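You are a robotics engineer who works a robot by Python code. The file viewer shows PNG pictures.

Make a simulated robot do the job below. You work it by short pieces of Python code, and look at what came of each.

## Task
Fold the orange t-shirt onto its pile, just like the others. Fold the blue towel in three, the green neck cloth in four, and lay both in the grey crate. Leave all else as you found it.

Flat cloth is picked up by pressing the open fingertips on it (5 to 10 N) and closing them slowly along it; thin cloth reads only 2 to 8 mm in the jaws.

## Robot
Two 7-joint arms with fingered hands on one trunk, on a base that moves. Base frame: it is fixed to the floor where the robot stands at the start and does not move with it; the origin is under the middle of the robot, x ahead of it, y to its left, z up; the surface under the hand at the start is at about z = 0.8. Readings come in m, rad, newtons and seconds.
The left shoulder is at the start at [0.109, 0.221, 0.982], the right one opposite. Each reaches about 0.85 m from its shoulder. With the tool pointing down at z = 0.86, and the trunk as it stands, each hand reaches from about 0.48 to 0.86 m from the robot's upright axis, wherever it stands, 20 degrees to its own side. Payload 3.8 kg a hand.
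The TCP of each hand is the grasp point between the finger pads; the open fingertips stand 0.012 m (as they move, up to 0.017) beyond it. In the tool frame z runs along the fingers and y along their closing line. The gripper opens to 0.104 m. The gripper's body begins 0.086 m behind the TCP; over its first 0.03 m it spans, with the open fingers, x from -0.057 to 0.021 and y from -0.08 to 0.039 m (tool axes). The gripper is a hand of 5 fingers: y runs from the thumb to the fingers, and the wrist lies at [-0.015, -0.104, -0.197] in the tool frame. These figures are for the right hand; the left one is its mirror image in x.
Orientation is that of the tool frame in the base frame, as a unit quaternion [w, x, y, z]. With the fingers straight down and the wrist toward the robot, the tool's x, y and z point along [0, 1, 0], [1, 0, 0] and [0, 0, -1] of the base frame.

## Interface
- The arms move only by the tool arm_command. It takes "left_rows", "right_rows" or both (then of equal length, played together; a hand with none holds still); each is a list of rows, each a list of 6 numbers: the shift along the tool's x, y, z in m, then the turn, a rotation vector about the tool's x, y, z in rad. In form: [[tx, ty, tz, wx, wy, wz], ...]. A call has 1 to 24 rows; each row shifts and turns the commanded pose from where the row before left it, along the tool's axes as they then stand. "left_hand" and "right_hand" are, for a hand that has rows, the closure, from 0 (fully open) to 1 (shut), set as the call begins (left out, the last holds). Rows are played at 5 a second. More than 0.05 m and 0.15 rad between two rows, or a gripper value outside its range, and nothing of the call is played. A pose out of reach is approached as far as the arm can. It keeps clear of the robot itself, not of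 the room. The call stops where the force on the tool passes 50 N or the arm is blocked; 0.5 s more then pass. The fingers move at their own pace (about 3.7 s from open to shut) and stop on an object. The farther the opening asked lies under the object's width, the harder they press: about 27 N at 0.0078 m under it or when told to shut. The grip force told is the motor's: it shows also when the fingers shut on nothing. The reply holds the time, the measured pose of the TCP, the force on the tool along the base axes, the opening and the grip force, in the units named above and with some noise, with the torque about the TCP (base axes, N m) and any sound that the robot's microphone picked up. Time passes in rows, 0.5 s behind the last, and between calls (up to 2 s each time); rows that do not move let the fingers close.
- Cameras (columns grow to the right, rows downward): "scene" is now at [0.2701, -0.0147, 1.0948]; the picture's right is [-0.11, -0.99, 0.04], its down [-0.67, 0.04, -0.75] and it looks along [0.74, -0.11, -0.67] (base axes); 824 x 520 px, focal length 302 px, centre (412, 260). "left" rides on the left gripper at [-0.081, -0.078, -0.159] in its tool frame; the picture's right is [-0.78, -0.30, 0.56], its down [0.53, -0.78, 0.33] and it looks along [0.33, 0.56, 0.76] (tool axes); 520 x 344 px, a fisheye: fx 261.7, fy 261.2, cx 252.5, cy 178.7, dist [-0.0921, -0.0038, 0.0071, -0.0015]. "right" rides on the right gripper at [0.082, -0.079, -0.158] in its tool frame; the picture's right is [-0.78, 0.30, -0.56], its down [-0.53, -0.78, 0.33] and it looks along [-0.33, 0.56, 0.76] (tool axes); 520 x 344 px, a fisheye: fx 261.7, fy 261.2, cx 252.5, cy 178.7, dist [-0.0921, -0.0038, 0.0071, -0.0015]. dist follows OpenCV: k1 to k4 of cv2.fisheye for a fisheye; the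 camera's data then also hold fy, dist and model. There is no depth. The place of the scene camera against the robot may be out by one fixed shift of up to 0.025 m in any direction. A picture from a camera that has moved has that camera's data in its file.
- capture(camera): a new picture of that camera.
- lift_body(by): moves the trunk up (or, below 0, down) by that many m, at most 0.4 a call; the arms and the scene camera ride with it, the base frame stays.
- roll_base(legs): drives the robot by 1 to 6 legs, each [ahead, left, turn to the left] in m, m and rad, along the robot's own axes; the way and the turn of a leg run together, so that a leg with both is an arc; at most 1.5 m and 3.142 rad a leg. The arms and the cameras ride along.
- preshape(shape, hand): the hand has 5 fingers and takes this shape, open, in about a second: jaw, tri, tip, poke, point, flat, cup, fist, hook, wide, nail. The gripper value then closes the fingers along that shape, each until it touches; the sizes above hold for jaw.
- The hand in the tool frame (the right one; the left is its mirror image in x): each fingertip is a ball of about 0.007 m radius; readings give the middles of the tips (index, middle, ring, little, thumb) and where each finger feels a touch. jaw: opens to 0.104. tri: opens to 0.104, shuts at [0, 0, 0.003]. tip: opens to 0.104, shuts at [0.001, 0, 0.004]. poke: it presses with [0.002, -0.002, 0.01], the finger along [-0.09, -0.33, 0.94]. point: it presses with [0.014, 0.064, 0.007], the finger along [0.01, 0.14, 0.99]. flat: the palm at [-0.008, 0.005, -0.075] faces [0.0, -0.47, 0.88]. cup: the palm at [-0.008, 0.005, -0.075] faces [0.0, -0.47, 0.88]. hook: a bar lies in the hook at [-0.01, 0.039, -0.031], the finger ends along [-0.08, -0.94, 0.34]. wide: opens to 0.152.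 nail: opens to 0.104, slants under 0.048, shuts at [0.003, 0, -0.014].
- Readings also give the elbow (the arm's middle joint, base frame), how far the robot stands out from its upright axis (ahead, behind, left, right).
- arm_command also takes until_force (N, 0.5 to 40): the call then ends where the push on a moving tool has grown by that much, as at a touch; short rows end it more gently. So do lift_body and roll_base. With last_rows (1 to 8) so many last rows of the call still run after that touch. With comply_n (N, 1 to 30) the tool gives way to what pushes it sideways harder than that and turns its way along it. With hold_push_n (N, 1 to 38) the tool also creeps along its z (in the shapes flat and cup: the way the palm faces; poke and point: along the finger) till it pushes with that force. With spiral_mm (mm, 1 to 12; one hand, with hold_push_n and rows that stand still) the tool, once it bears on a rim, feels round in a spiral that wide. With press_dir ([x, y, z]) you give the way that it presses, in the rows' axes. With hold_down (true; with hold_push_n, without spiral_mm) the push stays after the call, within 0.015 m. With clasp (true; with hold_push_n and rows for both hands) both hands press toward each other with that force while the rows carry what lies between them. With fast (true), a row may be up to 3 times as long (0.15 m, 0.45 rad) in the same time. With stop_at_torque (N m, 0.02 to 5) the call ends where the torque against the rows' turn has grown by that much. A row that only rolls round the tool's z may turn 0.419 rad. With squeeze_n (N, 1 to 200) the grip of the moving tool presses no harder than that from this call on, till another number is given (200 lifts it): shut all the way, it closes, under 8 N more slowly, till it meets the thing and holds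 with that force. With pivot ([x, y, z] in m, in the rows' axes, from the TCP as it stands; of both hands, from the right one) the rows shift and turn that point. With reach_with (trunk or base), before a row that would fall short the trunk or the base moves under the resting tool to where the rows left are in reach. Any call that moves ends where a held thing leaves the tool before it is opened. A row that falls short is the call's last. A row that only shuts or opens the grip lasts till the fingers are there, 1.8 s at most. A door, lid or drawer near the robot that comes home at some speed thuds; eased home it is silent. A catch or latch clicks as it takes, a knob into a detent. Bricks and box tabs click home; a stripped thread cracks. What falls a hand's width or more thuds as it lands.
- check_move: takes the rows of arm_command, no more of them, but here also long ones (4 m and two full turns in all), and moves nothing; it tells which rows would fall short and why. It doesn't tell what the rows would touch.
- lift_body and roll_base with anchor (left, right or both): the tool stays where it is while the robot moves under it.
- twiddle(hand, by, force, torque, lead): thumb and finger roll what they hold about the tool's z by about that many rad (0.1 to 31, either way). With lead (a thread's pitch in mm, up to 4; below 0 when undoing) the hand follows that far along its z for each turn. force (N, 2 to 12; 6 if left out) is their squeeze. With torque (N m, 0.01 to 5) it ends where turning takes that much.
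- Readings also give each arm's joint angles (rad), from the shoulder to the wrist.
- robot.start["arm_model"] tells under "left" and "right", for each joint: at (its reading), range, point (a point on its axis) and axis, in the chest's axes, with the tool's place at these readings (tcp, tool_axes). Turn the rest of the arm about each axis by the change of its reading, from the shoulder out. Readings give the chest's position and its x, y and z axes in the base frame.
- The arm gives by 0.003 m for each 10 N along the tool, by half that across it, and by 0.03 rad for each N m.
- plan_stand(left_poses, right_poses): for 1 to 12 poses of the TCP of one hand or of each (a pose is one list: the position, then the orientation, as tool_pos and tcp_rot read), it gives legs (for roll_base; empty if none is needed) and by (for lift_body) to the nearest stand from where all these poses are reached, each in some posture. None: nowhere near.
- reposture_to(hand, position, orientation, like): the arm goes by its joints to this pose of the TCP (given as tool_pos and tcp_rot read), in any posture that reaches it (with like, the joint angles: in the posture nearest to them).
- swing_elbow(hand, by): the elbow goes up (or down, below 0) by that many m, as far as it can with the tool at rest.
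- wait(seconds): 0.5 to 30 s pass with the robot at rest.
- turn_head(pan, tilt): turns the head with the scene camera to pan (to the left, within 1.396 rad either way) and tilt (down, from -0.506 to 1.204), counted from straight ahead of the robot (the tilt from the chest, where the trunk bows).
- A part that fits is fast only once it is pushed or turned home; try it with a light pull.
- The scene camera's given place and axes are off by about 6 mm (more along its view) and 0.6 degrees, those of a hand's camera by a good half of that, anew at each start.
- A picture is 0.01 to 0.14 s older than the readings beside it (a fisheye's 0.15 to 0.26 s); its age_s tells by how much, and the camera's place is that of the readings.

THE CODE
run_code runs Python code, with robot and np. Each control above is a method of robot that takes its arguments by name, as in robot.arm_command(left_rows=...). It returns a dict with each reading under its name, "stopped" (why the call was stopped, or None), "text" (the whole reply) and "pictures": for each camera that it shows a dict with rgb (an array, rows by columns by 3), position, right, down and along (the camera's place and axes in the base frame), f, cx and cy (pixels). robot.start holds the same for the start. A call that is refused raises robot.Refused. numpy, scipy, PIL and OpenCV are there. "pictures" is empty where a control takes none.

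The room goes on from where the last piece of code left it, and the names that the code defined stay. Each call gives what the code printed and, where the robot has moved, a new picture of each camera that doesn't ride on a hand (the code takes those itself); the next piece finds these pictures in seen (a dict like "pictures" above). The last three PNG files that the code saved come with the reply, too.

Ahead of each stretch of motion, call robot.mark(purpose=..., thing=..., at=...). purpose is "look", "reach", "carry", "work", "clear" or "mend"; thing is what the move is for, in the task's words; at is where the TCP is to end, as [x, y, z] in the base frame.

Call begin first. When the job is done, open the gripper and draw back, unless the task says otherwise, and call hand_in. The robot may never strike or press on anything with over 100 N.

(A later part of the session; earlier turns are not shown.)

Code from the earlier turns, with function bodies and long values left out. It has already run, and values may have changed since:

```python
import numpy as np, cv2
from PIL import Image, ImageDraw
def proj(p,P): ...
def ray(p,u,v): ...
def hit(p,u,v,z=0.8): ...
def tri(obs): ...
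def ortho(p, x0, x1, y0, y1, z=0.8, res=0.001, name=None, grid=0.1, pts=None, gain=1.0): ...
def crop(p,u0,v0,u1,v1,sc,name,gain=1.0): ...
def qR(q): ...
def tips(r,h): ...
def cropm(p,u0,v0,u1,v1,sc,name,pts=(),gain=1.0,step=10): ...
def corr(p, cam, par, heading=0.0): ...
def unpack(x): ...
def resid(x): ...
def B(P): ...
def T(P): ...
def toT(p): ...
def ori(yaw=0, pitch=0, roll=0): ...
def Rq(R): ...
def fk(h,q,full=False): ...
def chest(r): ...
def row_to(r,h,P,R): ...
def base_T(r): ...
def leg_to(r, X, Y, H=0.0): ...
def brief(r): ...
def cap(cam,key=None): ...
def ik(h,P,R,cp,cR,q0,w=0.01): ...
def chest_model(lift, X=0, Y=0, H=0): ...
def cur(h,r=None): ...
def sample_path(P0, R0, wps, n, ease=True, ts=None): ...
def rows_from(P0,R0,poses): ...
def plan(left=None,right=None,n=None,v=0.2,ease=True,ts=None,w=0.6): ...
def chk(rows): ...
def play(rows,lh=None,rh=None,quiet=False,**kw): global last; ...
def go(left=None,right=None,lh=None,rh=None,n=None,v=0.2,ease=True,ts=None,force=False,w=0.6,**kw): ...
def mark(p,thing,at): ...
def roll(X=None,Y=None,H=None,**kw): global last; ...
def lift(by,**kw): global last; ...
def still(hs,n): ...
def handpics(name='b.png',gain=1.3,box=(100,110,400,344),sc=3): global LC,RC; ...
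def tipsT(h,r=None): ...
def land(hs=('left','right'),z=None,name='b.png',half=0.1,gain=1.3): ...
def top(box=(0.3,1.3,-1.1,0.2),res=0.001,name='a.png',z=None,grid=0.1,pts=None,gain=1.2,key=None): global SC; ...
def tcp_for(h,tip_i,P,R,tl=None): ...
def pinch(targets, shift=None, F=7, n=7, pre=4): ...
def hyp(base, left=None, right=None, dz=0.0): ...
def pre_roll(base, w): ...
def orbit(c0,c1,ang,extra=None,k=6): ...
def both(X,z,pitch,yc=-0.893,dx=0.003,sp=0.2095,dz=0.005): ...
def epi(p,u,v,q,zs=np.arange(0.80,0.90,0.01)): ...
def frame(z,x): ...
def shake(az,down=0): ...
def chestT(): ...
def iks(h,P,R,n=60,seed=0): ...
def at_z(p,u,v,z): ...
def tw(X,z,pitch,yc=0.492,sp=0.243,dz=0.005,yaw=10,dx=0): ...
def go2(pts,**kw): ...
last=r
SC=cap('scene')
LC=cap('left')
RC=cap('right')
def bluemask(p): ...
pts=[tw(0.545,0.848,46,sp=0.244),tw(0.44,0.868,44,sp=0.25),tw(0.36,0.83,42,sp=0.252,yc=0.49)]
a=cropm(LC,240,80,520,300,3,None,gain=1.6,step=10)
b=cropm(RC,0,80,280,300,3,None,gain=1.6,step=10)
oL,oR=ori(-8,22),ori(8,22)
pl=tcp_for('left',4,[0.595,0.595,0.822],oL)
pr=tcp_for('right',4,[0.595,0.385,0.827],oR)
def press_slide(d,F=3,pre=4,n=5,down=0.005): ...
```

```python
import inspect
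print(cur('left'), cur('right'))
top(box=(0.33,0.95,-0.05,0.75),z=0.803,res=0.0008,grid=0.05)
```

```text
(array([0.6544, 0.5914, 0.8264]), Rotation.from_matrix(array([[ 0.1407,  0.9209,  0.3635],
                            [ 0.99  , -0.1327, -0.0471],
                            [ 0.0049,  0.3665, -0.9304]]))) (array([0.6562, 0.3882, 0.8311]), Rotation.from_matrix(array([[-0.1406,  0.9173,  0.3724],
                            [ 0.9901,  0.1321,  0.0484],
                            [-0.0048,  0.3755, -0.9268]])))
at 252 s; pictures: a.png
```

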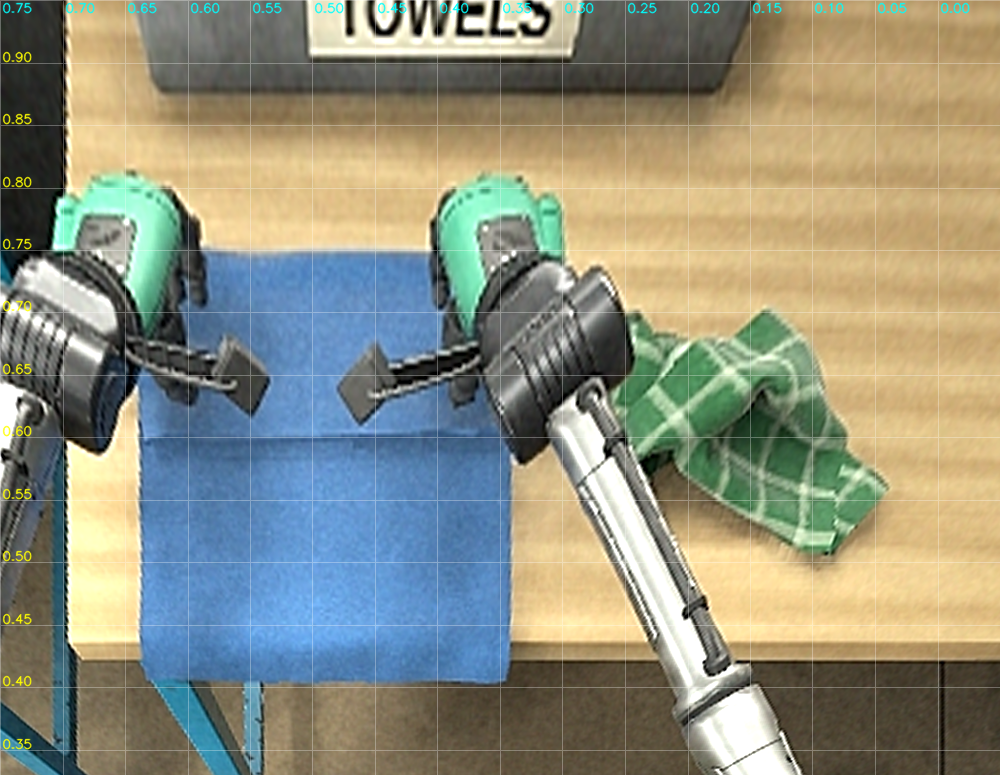

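```python
for p in (50,58,65):
    pts=[tw(0.64,0.855,24,sp=0.21,yaw=8),tw(0.50,0.875,36,sp=0.235),tw(0.40,0.865,p-5,sp=0.25),tw(0.375,0.825,p,sp=0.25),tw(0.418,0.80,p,sp=0.25)]
    rows=plan([q[0] for q in pts],[q[1] for q in pts],v=0.15)
    print(p,len(rows['left']),chk(rows))
```

```text
50 17 every row is in reach
58 17 every row is in reach
65 18 right hand would fall short: row 15 (row 15: the arm would meet the robot's body; short by 0.009 m and 0.017 rad; another posture of the arm reaches the last pose; with reach_with the robot looks for a place from which the rows are in reach)
at 252 s; pictures: scene
```

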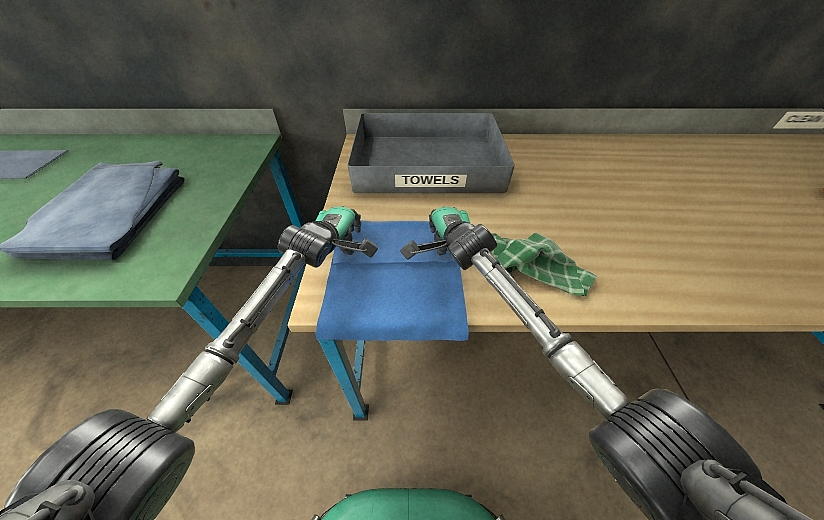

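```python
mark('reach','blue towel',[0.418,0.615,0.80])
p=58
pts=[tw(0.64,0.853,24,sp=0.21,yaw=8),tw(0.50,0.872,38,sp=0.235),tw(0.395,0.86,p-5,sp=0.25),tw(0.372,0.824,p,sp=0.25)]
go2(pts,v=0.18)
print(tipsT('left'),tipsT('right'))
handpics(box=(60,90,420,344),sc=2.4)
top(box=(0.33,0.80,0.25,0.75),z=0.803,res=0.0006,grid=0.05)
```

```text
t 256.2 stopped: None base [ 0.0041  0.4665 -0.0011] chest [-0.0132  0.465   1.2388] bow 0.056 trunk [-0.31, 0.147]
  left [0.3721 0.6166 0.8217] F [-0.0643 -0.6292  0.9   ] gap 0.0426 grip 0.0 q [-0.63, -0.031, -0.023, 1.857, -0.365, 0.513, 0.302]
  right [0.3724 0.3667 0.8266] F [0.1079 0.434  0.3   ] gap 0.0419 grip 0.1 q [-0.332, 0.567, -0.702, 1.855, -1.995, -0.768, 2.234]
  > left joints allow a turn about the tool's z of: [1.571, -0.175]
  > right joints allow a turn about the tool's z of: [0.175, -4.887]
[[0.3891 0.6073 0.8434]
 [0.3921 0.6239 0.8438]
 [0.3909 0.641  0.8456]
 [0.3849 0.658  0.8535]
 [0.3598 0.6195 0.7961]] [[0.3885 0.3761 0.8481]
 [0.3921 0.3593 0.8476]
 [0.3921 0.3415 0.851 ]
 [0.3847 0.3252 0.8596]
 [0.3594 0.3642 0.8002]]
at 256 s; pictures: scene, b.png, a.png
```

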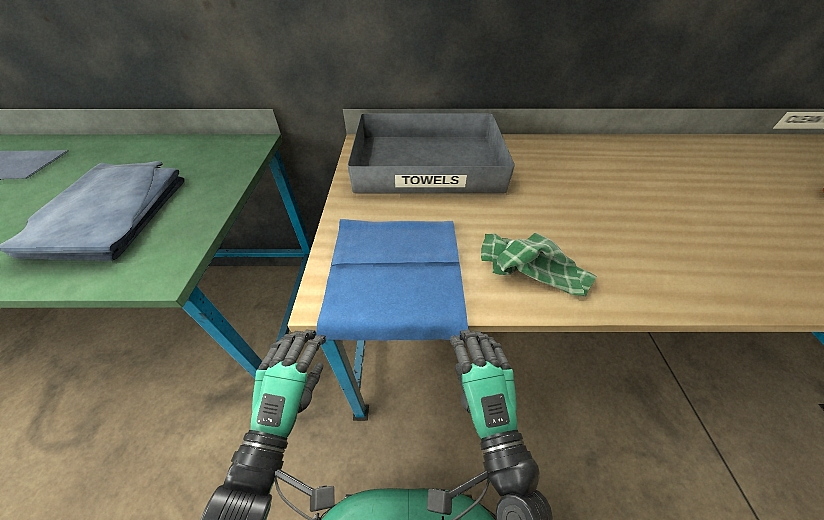

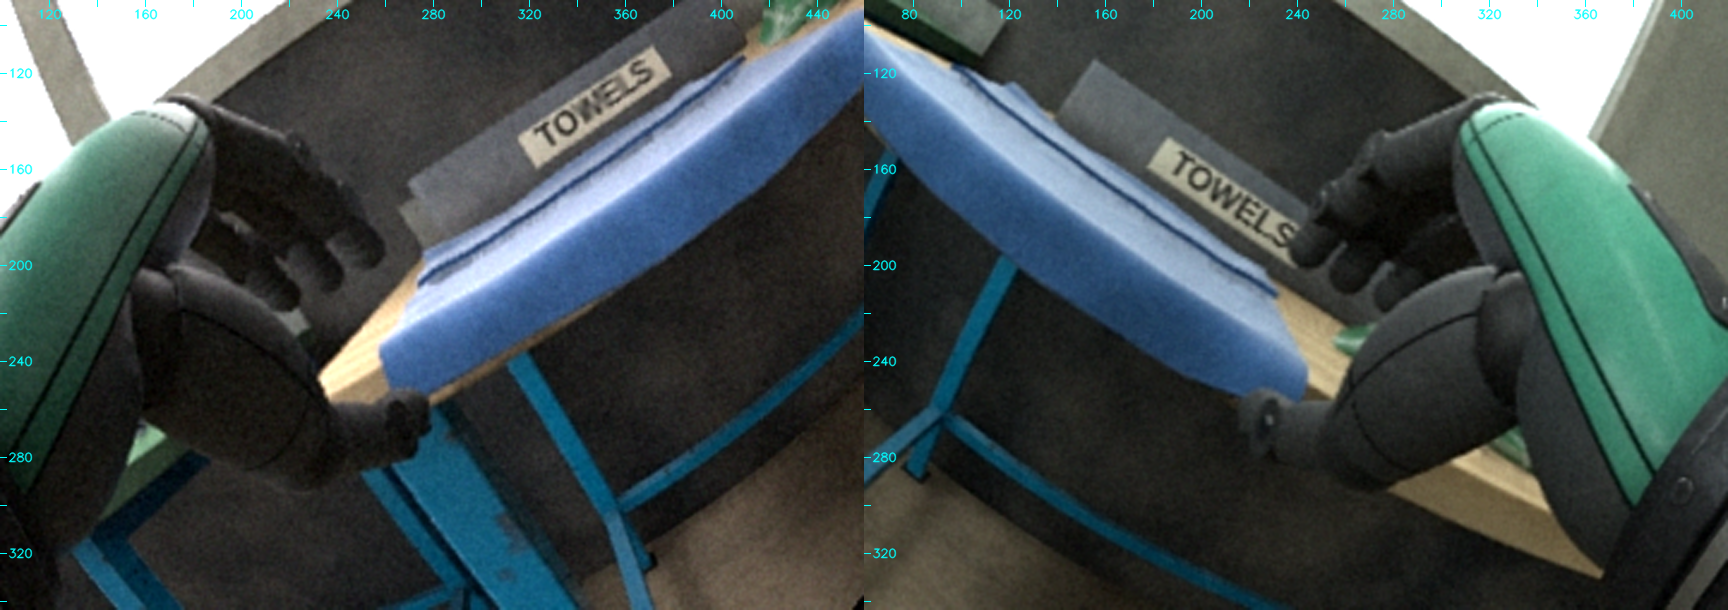

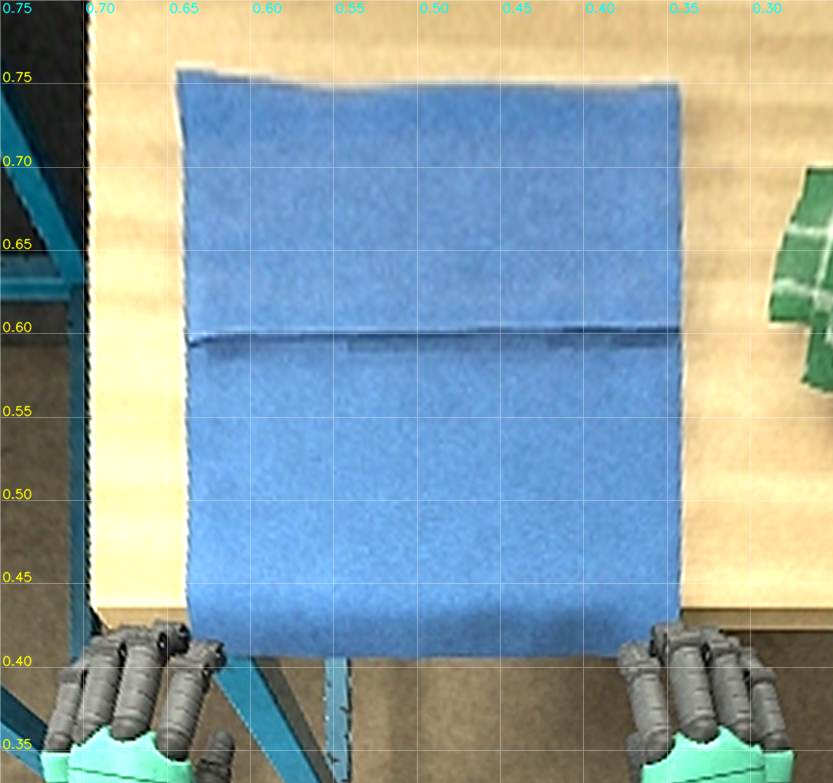

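```python
S0=np.array(SC['position'])
print(S0)
def edge3(C,u,v,Xe=0.406,z=0.803):
    d=ray(C,u,v); 
    if isinstance(d,tuple): d=d[1]
    o=np.array(C['position'])
    n=np.cross([0,1,0],np.array([Xe,0,z])-[S0[0],0,S0[2]])
    t=np.dot(S0-o,n)/np.dot(d,n); return o+t*d
def px(x,y,side):
    return (100+x/2.4,90+y/2.4) if side=='L' else (60+(x-864)/2.4,90+y/2.4)
for x,y in [(392,395),(430,393),(520,340),(600,295),(700,232),(800,155)]:
    print('L',edge3(LC,*px(x,y,'L')))
for x,y in [(1300,398),(1240,398),(1150,355),(1050,285),(950,215)]:
    print('R',edge3(RC,*px(x,y,'R')))
a=cropm(LC,220,200,340,290,8,None,gain=1.6,step=10);b=cropm(RC,170,200,290,290,8,None,gain=1.6,step=10)
Image.fromarray(np.hstack([a,b])).resize((1700,int(720*1700/1920))).save('b.png')
```

```text
[0.1345 0.4501 1.3267]
L [0.4126 0.6346 0.7903]
L [0.4167 0.6226 0.7824]
L [0.4169 0.582  0.782 ]
L [0.4184 0.5466 0.779 ]
L [0.4204 0.4971 0.7752]
L [0.4218 0.4337 0.7726]
R [0.4088 0.343  0.7975]
R [0.4159 0.3603 0.7838]
R [0.4185 0.3976 0.779 ]
R [0.4181 0.4442 0.7797]
R [0.4196 0.4963 0.7767]
at 256 s; pictures: b.png
```

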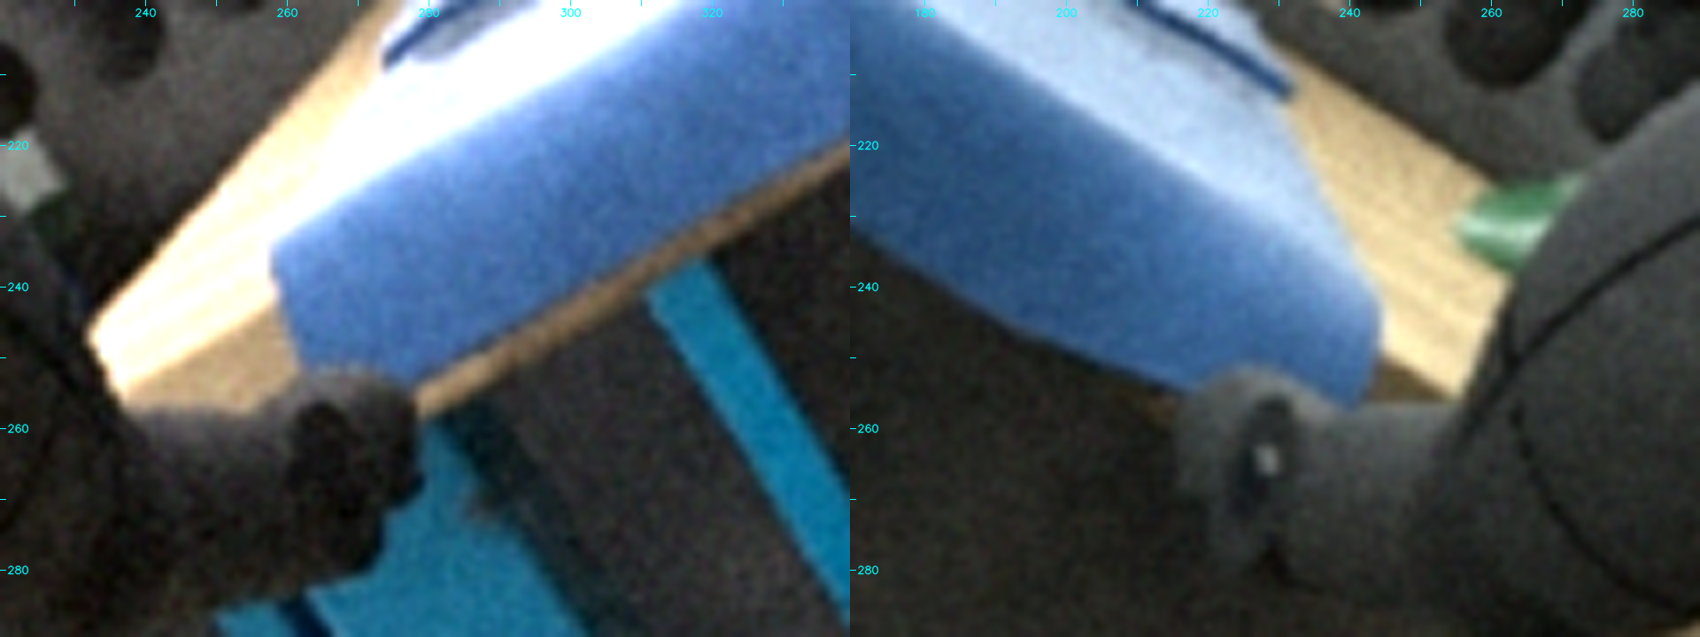

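```python
def thumb_pose(h,Pt,R,gap):
    return (np.array(Pt)-R.apply([0,-(gap/2+0.0072),0.003]),R)
def tt(X,z,pitch,gap,yl=0.618,yr=0.363,dz=0.004,yaw=10):
    return thumb_pose('left',[X,yl,z],ori(-yaw,pitch,0),gap),thumb_pose('right',[X,yr,z+dz],ori(yaw,pitch,0),gap)
g=0.054
pts=[tt(0.385,0.772,60,g),tt(0.408,0.765,61,g),tt(0.4225,0.768,62,g)]
print(pts[-1][0][0],pts[-1][1][0])
go2(pts,v=0.07,lh=1-g/0.104,rh=1-g/0.104)
print(tipsT('left'),tipsT('right'))
handpics(box=(160,160,360,320),sc=4.4,gain=1.6)
```

```text
[0.4357 0.6157 0.7996] [0.4357 0.3653 0.8036]
t 258.2 stopped: None base [ 0.0041  0.4665 -0.0011] chest [-0.0132  0.465   1.2383] bow 0.057 trunk [-0.31, 0.147]
  left [0.4356 0.616  0.7995] F [ 0.0115 -0.5098  0.8   ] gap 0.0528 grip 0.0 q [-0.382, -0.005, -0.037, 1.599, -0.267, 0.579, 0.218]
  right [0.4363 0.3658 0.804 ] F [-0.2721  0.7589  0.5   ] gap 0.0526 grip 0.0 q [-0.101, 0.483, -0.761, 1.581, -2.068, -0.819, 2.405]
  > left joints allow a turn about the tool's z of: [1.745, -0.175]
  > right joints allow a turn about the tool's z of: [1.222, -5.061]
[[0.454  0.6067 0.8271]
 [0.4572 0.6229 0.8277]
 [0.4564 0.6403 0.8306]
 [0.4502 0.6563 0.8377]
 [0.422  0.6182 0.768 ]] [[0.4535 0.3748 0.833 ]
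 [0.4573 0.3579 0.832 ]
 [0.4576 0.3414 0.8347]
 [0.4495 0.3241 0.8424]
 [0.4227 0.3629 0.7713]]
at 258 s; pictures: scene, b.png
```

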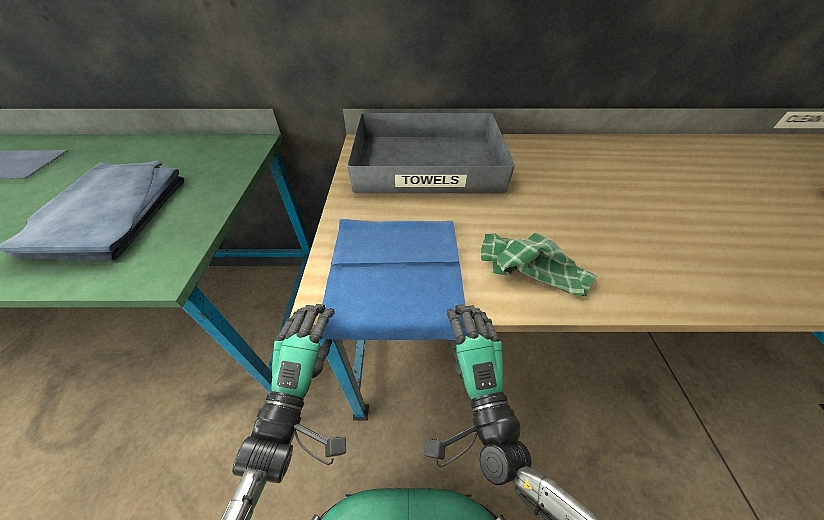

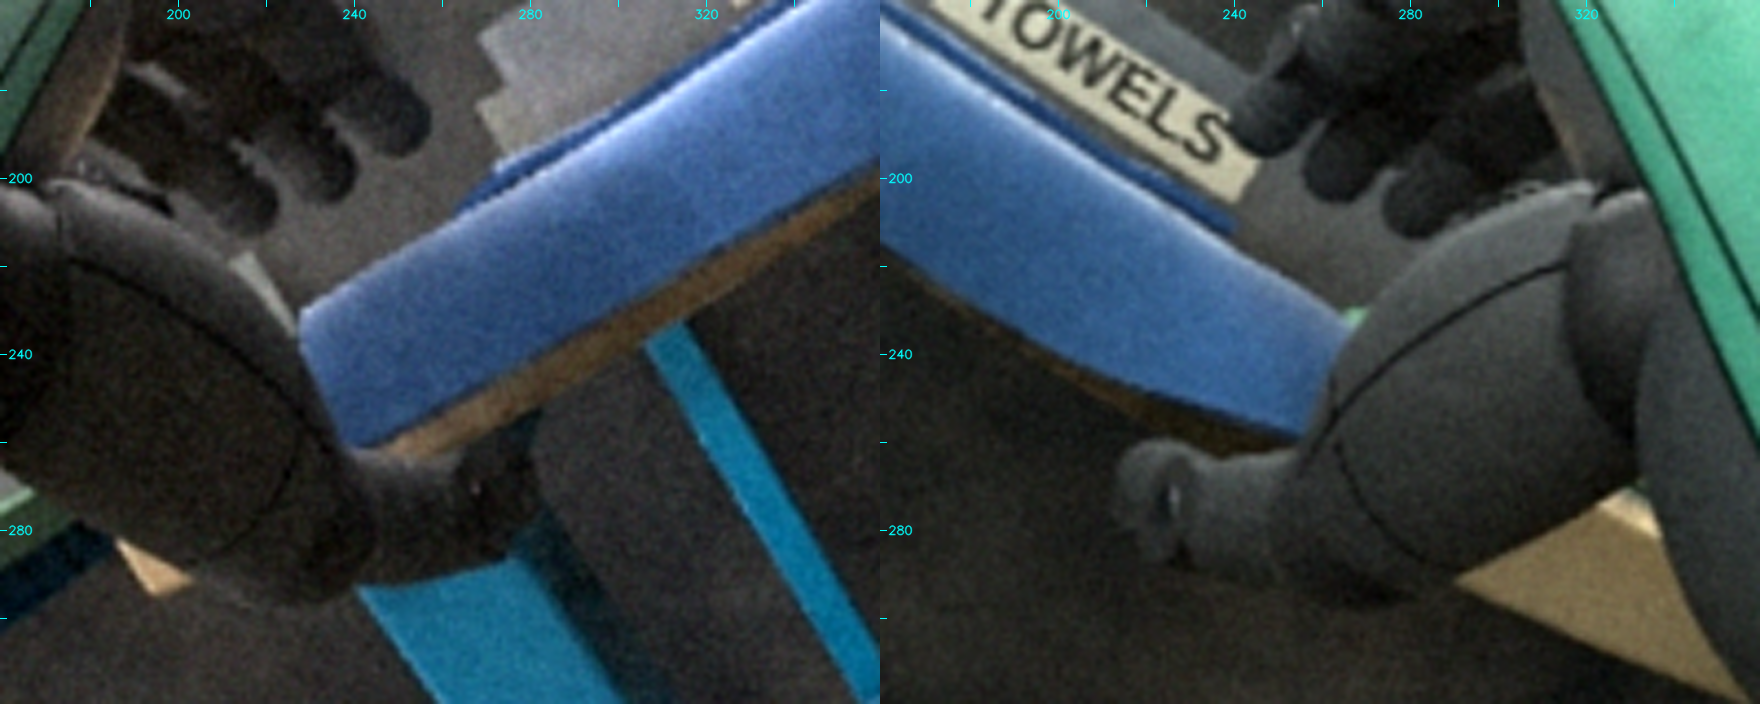

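```python
print(LC['position'],RC['position'])
for u,v in [(240,261),(270,244),(310,222)]: print('L',edge3(LC,u,v))
for u,v in [(255,259),(230,253),(205,244),(170,221)]: print('R',edge3(RC,u,v))
for u,v in [(256,264),(310,233),(355,207)]: 
    d=ray(LC,u,v);o=np.array(LC['position']);print('low edge',o+d*(0.435-o[0])/d[0])
for u,v in [(210,254),(185,238)]: 
    d=ray(RC,u,v);o=np.array(RC['position']);print('low edge',o+d*(0.435-o[0])/d[0])
print(proj(LC,tipsT('left')[4]),proj(RC,tipsT('right')[4]))
SC=cap('scene')
cropm(SC,270,290,520,400,6,'a.png',pts=list(tipsT('left'))+list(tipsT('right')),gain=1.3)
```

```text
[0.2465 0.5664 0.8044] [0.2532 0.4108 0.8098]
L [0.4161 0.6327 0.7835]
L [0.4161 0.6079 0.7836]
L [0.4168 0.5775 0.7821]
R [0.4135 0.3521 0.7886]
R [0.416  0.368  0.7837]
R [0.4178 0.3847 0.7803]
R [0.4172 0.4116 0.7813]
low edge [0.435  0.6304 0.773 ]
low edge [0.435  0.5829 0.7727]
low edge [0.435  0.5447 0.7705]
low edge [0.435  0.3751 0.7726]
low edge [0.435  0.3964 0.7734]
[270.4484 267.0884] [225.64   268.5816]
at 258 s; pictures: a.png
```

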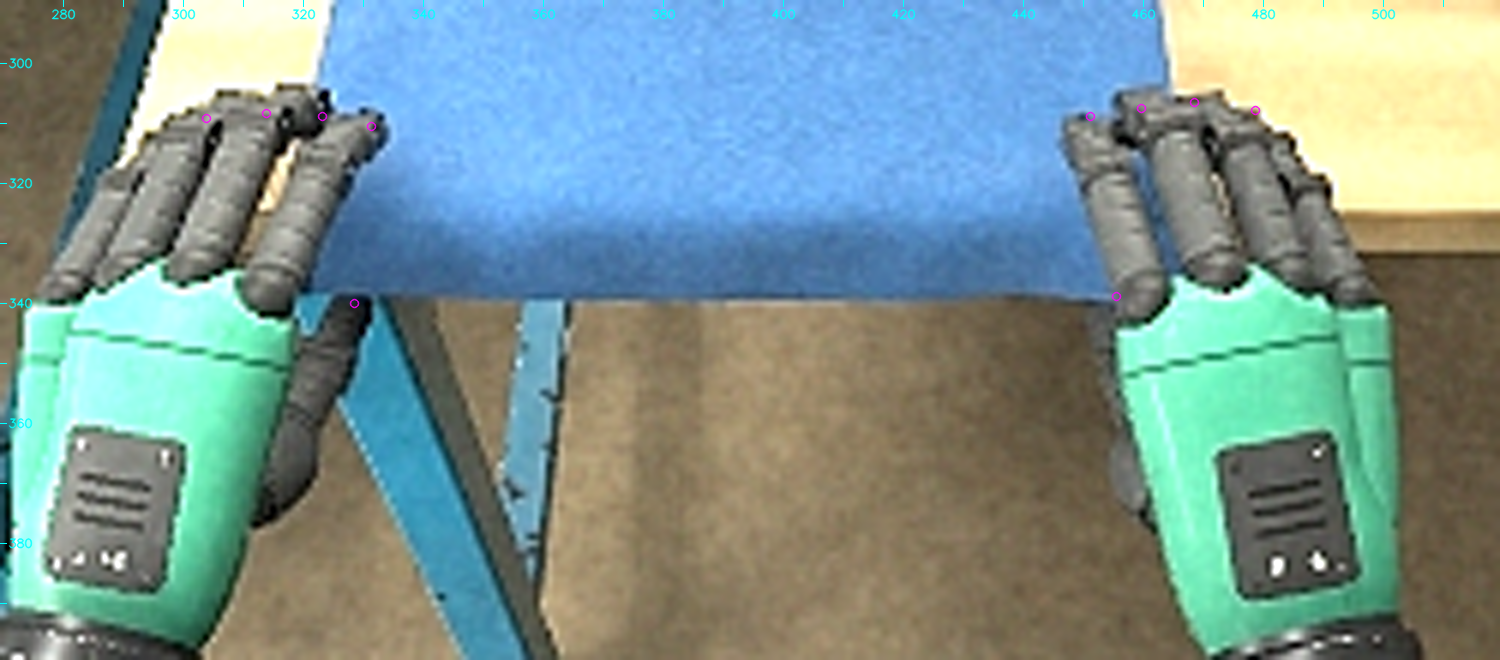

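```python
rows={}
for i,h in enumerate(('left','right')):
    W=[]
    for k in range(1,12):
        t=0.2*k+0.2
        gg=max(0.002,0.053-0.028*t)
        u=min(1,k/7)
        W.append(tt(0.4225+0.003*min(1,k/2),0.768+0.032*u,62,gg)[i])
    rows[h]=rows_from(*cur(h),W)
print(chk(rows))
play(rows,lh=1,rh=1)
for h in ('left','right'):
    P,R=cur(h); print(h,R.inv().apply(tipsT(h)-P)[[0,1,4]])
handpics(box=(160,140,360,300),sc=4.4,gain=1.6)
```

```text
every row is in reach
t 261.0 stopped: None base [ 0.0041  0.4665 -0.0011] chest [-0.0131  0.4649  1.2381] bow 0.057 trunk [-0.31, 0.147]
  left [0.4269 0.6175 0.8093] F [ 0.3261 -0.5419  3.2   ] gap 0.0 grip 26.9 q [-0.421, -0.007, -0.035, 1.649, -0.258, 0.576, 0.225]
  right [0.4266 0.3631 0.8124] F [-0.1091  0.488   0.7   ] gap 0.0 grip 27.1 q [-0.148, 0.506, -0.735, 1.642, -2.079, -0.801, 2.396]
  > left joints allow a turn about the tool's z of: [1.745, -0.175]
  > right joints allow a turn about the tool's z of: [1.222, -5.061]
left [[-0.0095  0.0043  0.005 ]
 [ 0.0119 -0.0021  0.0028]
 [-0.0023 -0.008   0.0038]]
right [[ 0.0077  0.0066  0.0057]
 [-0.0109  0.0078  0.006 ]
 [ 0.0004 -0.0081  0.0043]]
at 261 s; pictures: scene, b.png
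```

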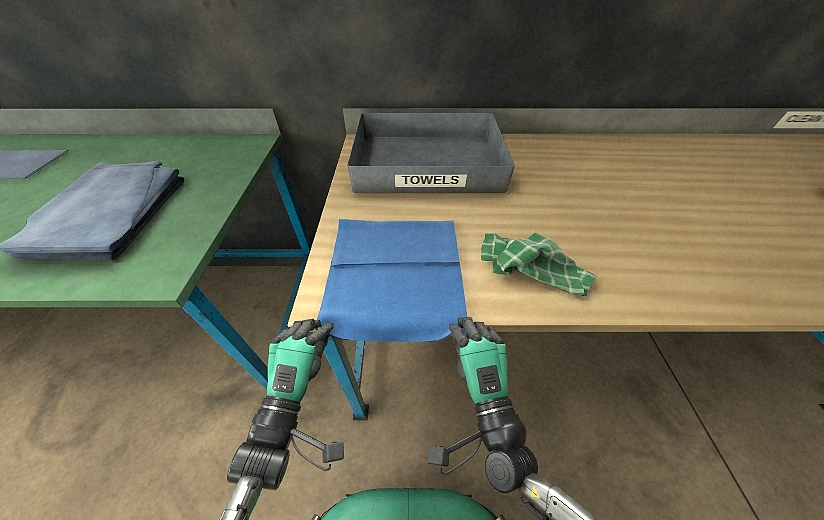

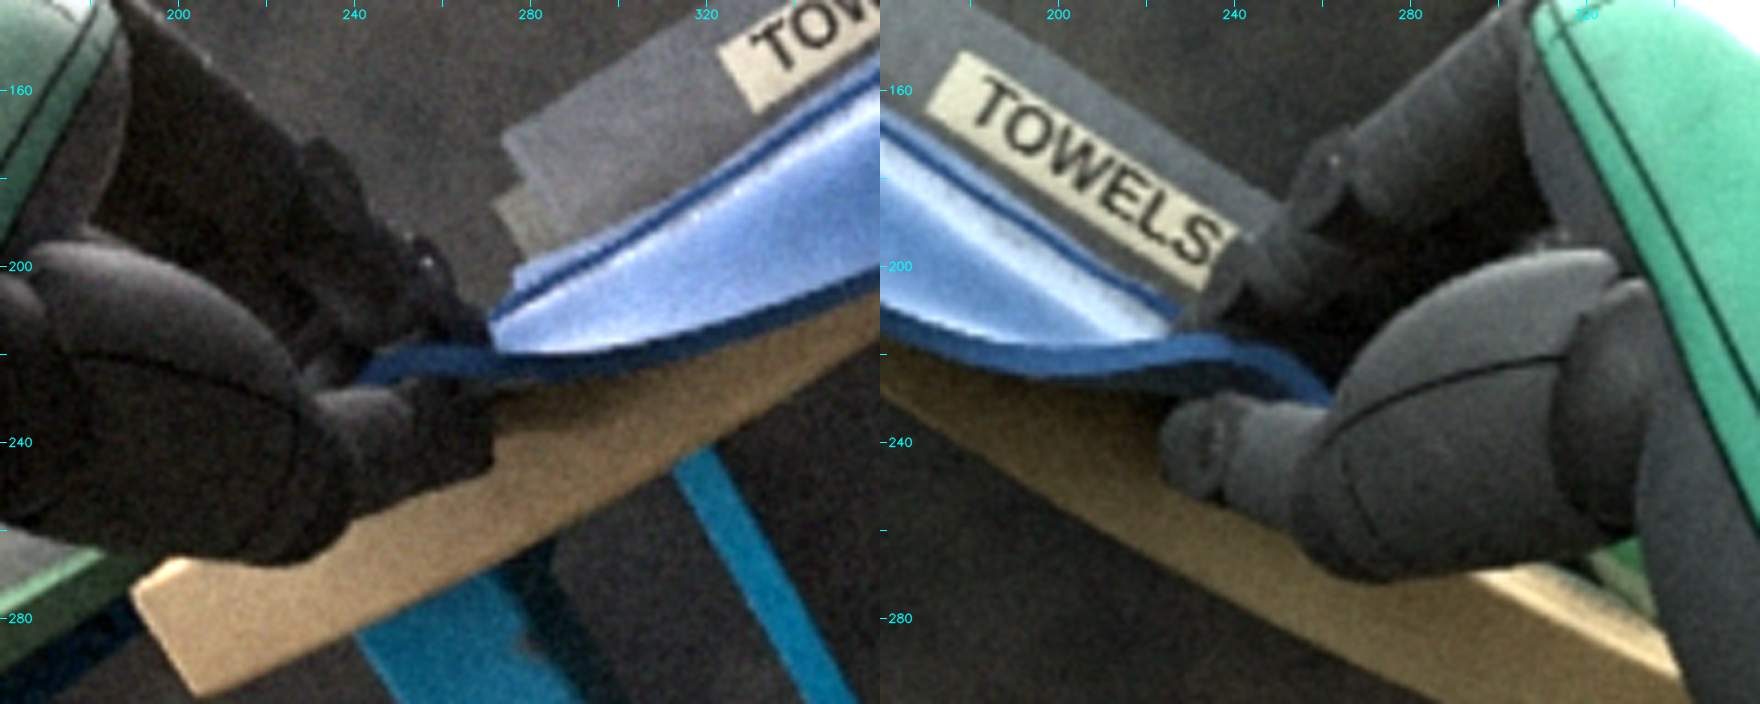

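```python
def t2(X,z,pitch,yc=0.4903,sp=0.2544,dz=0.004,yaw=8): return tw(X,z,pitch,yc,sp,dz,yaw)
def hy(base,pts,dz=0): return hyp(base,[p[0] for p in pts],[p[1] for p in pts],dz)
print(chk(plan(*[[q[i] for q in (t2(0.44,0.85,45),t2(0.47,0.888,15))] for i in (0,1)])))
for bx in (0.18,0.22):
    print(bx,hy((bx,0.4665,0),[t2(0.68,0.888,15),t2(0.70,0.86,-20),t2(0.722,0.83,-38),t2(0.76,0.83,-38)]))
for dzz in (0,-0.08,-0.15):
    print(dzz,hy((0.23,0.41,0),[t2(0.9,1.07,20,yc=0.405),t2(1.10,1.05,25,yc=0.405),t2(1.13,0.96,25,yc=0.405),t2(1.06,0.90,22,yc=0.405),t2(0.99,0.83,20,yc=0.405)],dzz))
print([k for k in last.keys()])
print(last['text'])
```

```text
every row is in reach
0.18 left hand would fall short: row 4 (row 4: the arm is stretched; short by 0.006 m and 0.0 rad; the last pose is in reach with the trunk moved by -0.1 m; with reach_with the robot looks for a place from which the rows are in reach)
right hand would fall short: row 4 (row 4: the arm is stretched; short by 0.015 m and 0.0 rad; the last pose is in reach with the trunk moved by -0.15 m; with reach_with the robot looks for a place from which the rows are in reach)
0.22 every row is in reach
0 left hand would fall short: row 2, 3, 4, 5 (row 2: the arm is stretched; short by 0.057 m and 0.017 rad; the last pose is in reach with the trunk moved by -0.1 m; with reach_with the robot looks for a place from which the rows are in reach)
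right hand would fall short: row 2, 3, 4, 5 (row 2: the arm is stretched; short by 0.059 m and 0.017 rad; the last pose is in reach with the trunk moved by -0.1 m; with reach_with the robot looks for a place from which the rows are in reach)
-0.08 left hand would fall short: row 2, 3, 4, 5 (row 2: the arm is stretched; short by 0.057 m and 0.017 rad; another posture of the arm reaches the last pose; with reach_with the robot looks for a place from which the rows are in reach)
right hand would fall short: row 2, 3, 4, 5 (row 2: the arm is stretched; short by 0.06 m and 0.017 rad; another posture of the arm reaches the last pose; with reach_with the robot looks for a place from which the rows are in reach)
-0.15 left hand would fall short: row 2, 3, 4 (row 2: the arm is stretched; short by 0.066 m and 0.035 rad; another posture of the arm reaches the last pose; with reach_with the robot looks for a place from which the rows are in reach)
right hand would fall short: row 2, 3, 4 (row 2: the arm is stretched; short by 0.07 m and 0.035 rad; another posture of the arm reaches the last pose; with reach_with the robot looks for a place from which the rows are in reach)
['stopped', 'text', 'clock', 'left_tool_pos', 'left_tcp_rot', 'left_wrist_force', 'left_mean force', 'left_ft_torque', 'left_finger_gap', 'left_grasp_force', 'left_shape', 'left_fingertips', 'left_joint angles', 'left_elbow', 'right_tool_pos', 'right_tcp_rot', 'right_wrist_force', 'right_mean force', 'right_ft_torque', 'right_finger_gap', 'right_grasp_force', 'right_shape', 'right_fingertips', 'right_joint angles', 'right_elbow', "left joints allow a turn about the tool's z of", "right joints allow a turn about the tool's z of", 'trunk travel left (down, up)', 'robot x, y, heading', 'stands out', 'chest position',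 'chest axes', 'head pan, tilt', 'pictures']
clock: 261.0
left_tool_pos: [0.5513, 0.5095, 0.8093]
left_tcp_rot: [0.432, 0.71, 0.478, 0.285]
left_wrist_force: [0.2, -0.6, 3.2]
left_mean force: [-0.13, -0.58, 1.62]
left_ft_torque: [0.05, 0.07, 0.05]
left_finger_gap: 0.0
left_grasp_force: 26.9
left_shape: jaw
left_fingertips: [[-0.0095, 0.0043, 0.005], [0.0119, -0.0021, 0.0028], [0.0284, 0.0006, -0.0003], [0.0432, 0.0018, -0.0117], [-0.0023, -0.008, 0.0038]]
left_joint angles: [-0.421, -0.007, -0.035, 1.649, -0.258, 0.576, 0.225]
left_elbow: [0.07, 0.6849, 0.9631]
right_tool_pos: [0.4955, 0.2613, 0.8124]
right_tcp_rot: [0.372, 0.618, 0.593, 0.358]
right_wrist_force: [0.0, 0.5, 0.7]
right_mean force: [0.06, 0.45, 0.62]
right_ft_torque: [-0.02, 0.07, -0.07]
right_finger_gap: 0.0
right_grasp_force: 27.1
right_shape: jaw
right_fingertips: [[0.0077, 0.0066, 0.0057], [-0.0109, 0.0078, 0.006], [-0.0277, 0.0005, 0.0009], [-0.0422, 0.0024, -0.0123], [0.0004, -0.0081, 0.0043]]
right_joint angles: [-0.148, 0.506, -0.735, 1.642, -2.079, -0.801, 2.396]
right_elbow: [0.019, 0.119, 0.972]
left joints allow a turn about the tool's z of: [1.745, -0.175]
right joints allow a turn about the tool's z of: [1.222, -5.061]
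trunk travel left (down, up): [-0.31, 0.147]
robot x, y, heading: [0.1058, 0.4544, -0.221]
stands out: [0.44, 0.37, 0.34, 0.42]
chest position: [0.0886, 0.4566, 1.2381]
chest axes: [[0.9733, -0.2219, -0.0583], [0.2223, 0.975, 0.0001], [0.0568, -0.0131, 0.9983]]
head pan, tilt: [0.002, 0.782]
at 261 s; pictures: scene
```

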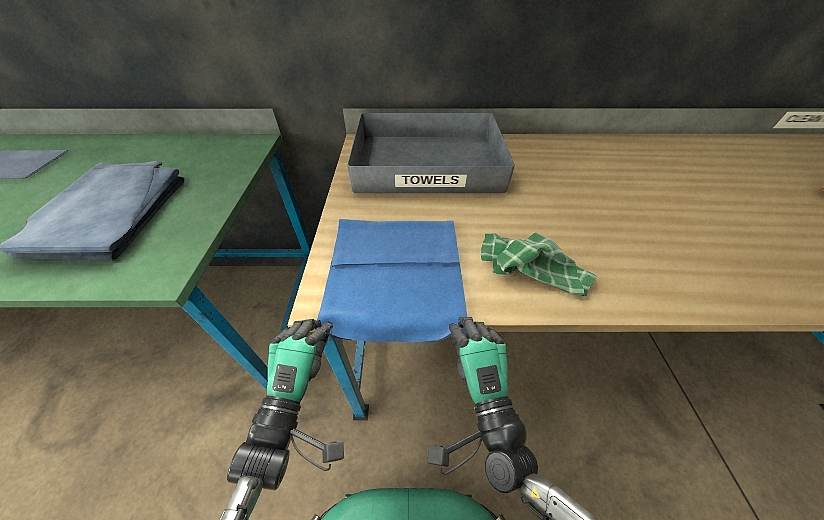

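```python
print(robot.start['stands out'])
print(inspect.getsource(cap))
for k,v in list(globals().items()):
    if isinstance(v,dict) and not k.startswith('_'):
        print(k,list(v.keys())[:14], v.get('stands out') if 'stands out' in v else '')
import os; print(os.listdir('.'))
LC=cap('left');RC=cap('right')
Image.fromarray(np.clip(np.hstack([LC['rgb'],RC['rgb']])*1.7,0,255).astype(np.uint8)).resize((1664,550)).save('b.png')
```

```text
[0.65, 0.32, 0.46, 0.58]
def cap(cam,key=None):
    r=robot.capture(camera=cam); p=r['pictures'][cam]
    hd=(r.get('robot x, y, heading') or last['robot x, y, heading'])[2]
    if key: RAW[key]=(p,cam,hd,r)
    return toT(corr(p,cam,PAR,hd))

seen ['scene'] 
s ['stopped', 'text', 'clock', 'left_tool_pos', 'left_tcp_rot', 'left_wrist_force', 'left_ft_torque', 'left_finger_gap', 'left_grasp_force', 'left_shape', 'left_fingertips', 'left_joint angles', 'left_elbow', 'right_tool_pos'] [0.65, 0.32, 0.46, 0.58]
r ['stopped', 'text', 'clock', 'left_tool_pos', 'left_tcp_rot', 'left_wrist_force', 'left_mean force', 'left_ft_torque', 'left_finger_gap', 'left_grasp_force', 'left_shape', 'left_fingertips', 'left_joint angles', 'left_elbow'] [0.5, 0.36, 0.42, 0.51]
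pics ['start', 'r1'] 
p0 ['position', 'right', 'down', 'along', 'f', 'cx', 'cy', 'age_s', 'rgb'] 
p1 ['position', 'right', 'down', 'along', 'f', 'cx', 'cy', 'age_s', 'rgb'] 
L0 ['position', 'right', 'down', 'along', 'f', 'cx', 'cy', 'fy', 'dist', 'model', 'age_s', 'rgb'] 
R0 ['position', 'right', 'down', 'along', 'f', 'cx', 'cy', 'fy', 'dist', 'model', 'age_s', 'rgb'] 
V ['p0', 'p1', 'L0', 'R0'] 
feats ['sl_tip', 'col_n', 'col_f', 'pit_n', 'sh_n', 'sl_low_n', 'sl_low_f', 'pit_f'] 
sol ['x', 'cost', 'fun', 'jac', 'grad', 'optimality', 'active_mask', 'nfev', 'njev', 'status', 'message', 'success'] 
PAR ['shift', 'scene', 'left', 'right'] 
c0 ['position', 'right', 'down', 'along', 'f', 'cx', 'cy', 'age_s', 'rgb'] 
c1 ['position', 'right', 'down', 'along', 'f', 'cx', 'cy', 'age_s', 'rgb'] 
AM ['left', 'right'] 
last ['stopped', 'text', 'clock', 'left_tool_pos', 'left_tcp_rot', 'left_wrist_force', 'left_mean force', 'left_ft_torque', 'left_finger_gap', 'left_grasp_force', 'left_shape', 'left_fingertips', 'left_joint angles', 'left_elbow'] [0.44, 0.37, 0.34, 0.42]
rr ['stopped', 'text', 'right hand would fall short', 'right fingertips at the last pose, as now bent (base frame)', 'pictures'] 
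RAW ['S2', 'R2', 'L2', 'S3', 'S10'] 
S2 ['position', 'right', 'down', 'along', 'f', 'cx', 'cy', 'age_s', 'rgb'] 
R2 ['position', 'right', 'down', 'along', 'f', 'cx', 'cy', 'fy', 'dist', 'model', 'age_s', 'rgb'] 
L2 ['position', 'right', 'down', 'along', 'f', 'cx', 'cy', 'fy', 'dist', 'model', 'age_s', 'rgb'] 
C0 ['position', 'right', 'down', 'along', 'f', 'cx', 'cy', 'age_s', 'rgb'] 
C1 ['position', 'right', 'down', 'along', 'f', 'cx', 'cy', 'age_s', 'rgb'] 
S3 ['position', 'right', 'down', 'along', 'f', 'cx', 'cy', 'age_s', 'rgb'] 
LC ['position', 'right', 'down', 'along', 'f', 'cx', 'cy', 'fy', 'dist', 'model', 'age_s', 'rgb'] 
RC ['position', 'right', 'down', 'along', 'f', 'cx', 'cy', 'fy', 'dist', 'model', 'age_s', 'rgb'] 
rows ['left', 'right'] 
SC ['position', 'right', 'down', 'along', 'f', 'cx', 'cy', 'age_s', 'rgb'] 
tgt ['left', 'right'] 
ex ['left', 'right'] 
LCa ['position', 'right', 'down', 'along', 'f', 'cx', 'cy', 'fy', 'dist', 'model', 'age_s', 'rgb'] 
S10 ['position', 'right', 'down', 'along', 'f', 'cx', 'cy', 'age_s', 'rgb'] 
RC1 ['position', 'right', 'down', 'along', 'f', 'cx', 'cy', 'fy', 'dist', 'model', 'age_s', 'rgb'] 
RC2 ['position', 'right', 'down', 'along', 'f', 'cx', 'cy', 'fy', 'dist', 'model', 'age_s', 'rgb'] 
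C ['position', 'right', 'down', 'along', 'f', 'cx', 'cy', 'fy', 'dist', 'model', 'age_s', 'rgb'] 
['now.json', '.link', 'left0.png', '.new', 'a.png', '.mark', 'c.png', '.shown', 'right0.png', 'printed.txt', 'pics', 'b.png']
at 261 s; pictures: b.png
```

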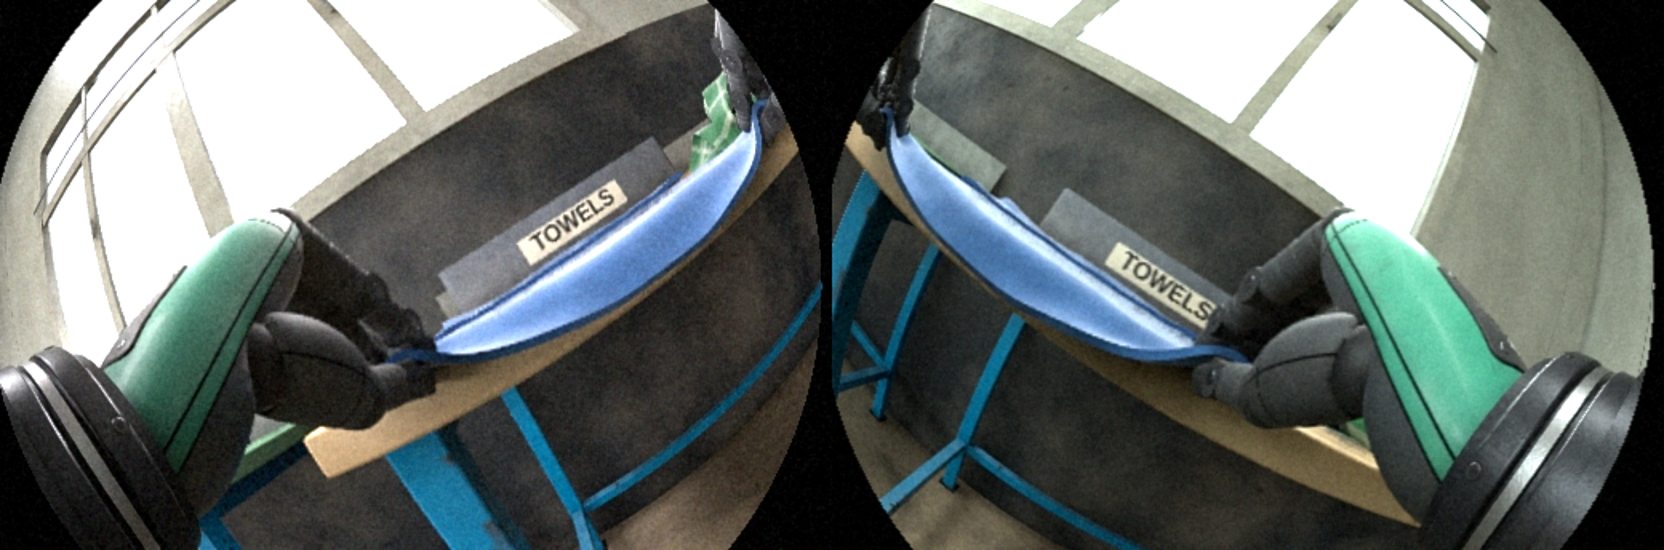

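```python
mark('work','blue towel',[0.72,0.617,0.83])
go2([t2(0.434,0.845,48),t2(0.462,0.885,15)],v=0.15,w=0.7,quiet=True)
roll(X=0.22)
for h in ('left','right'):
    P,R=cur(h); print(h,R.inv().apply(tipsT(h)-P)[[0,1,4]])
handpics(box=(0,60,420,344),sc=2.1,gain=1.3)
top(box=(0.45,0.95,0.2,0.75),z=0.803,res=0.0007,grid=0.05)
```

```text
t 266.1 stopped: None base [ 0.2198  0.4634 -0.0051] chest [0.2057 0.4642 1.2384] bow 0.059 trunk [-0.31, 0.147]
  left [0.6804 0.617  0.8826] F [ 0.5316 -0.0861  0.1   ] gap 0.0 grip 27.1 q [-0.077, 0.307, -0.237, 2.164, 0.054, -1.058, 0.269]
  right [0.6805 0.3629 0.8877] F [0.2273 0.3582 0.2   ] gap 0.0 grip 27.4 q [0.148, 0.511, -0.578, 2.136, -0.037, -1.138, 0.67]
left [[-0.0071  0.0057  0.0056]
 [ 0.0116 -0.0019  0.0039]
 [-0.0014 -0.0077  0.004 ]]
right [[ 0.0072  0.0071  0.0054]
 [-0.012   0.0066  0.0043]
 [ 0.0022 -0.0054  0.0039]]
at 266 s; pictures: scene, b.png, a.png
```

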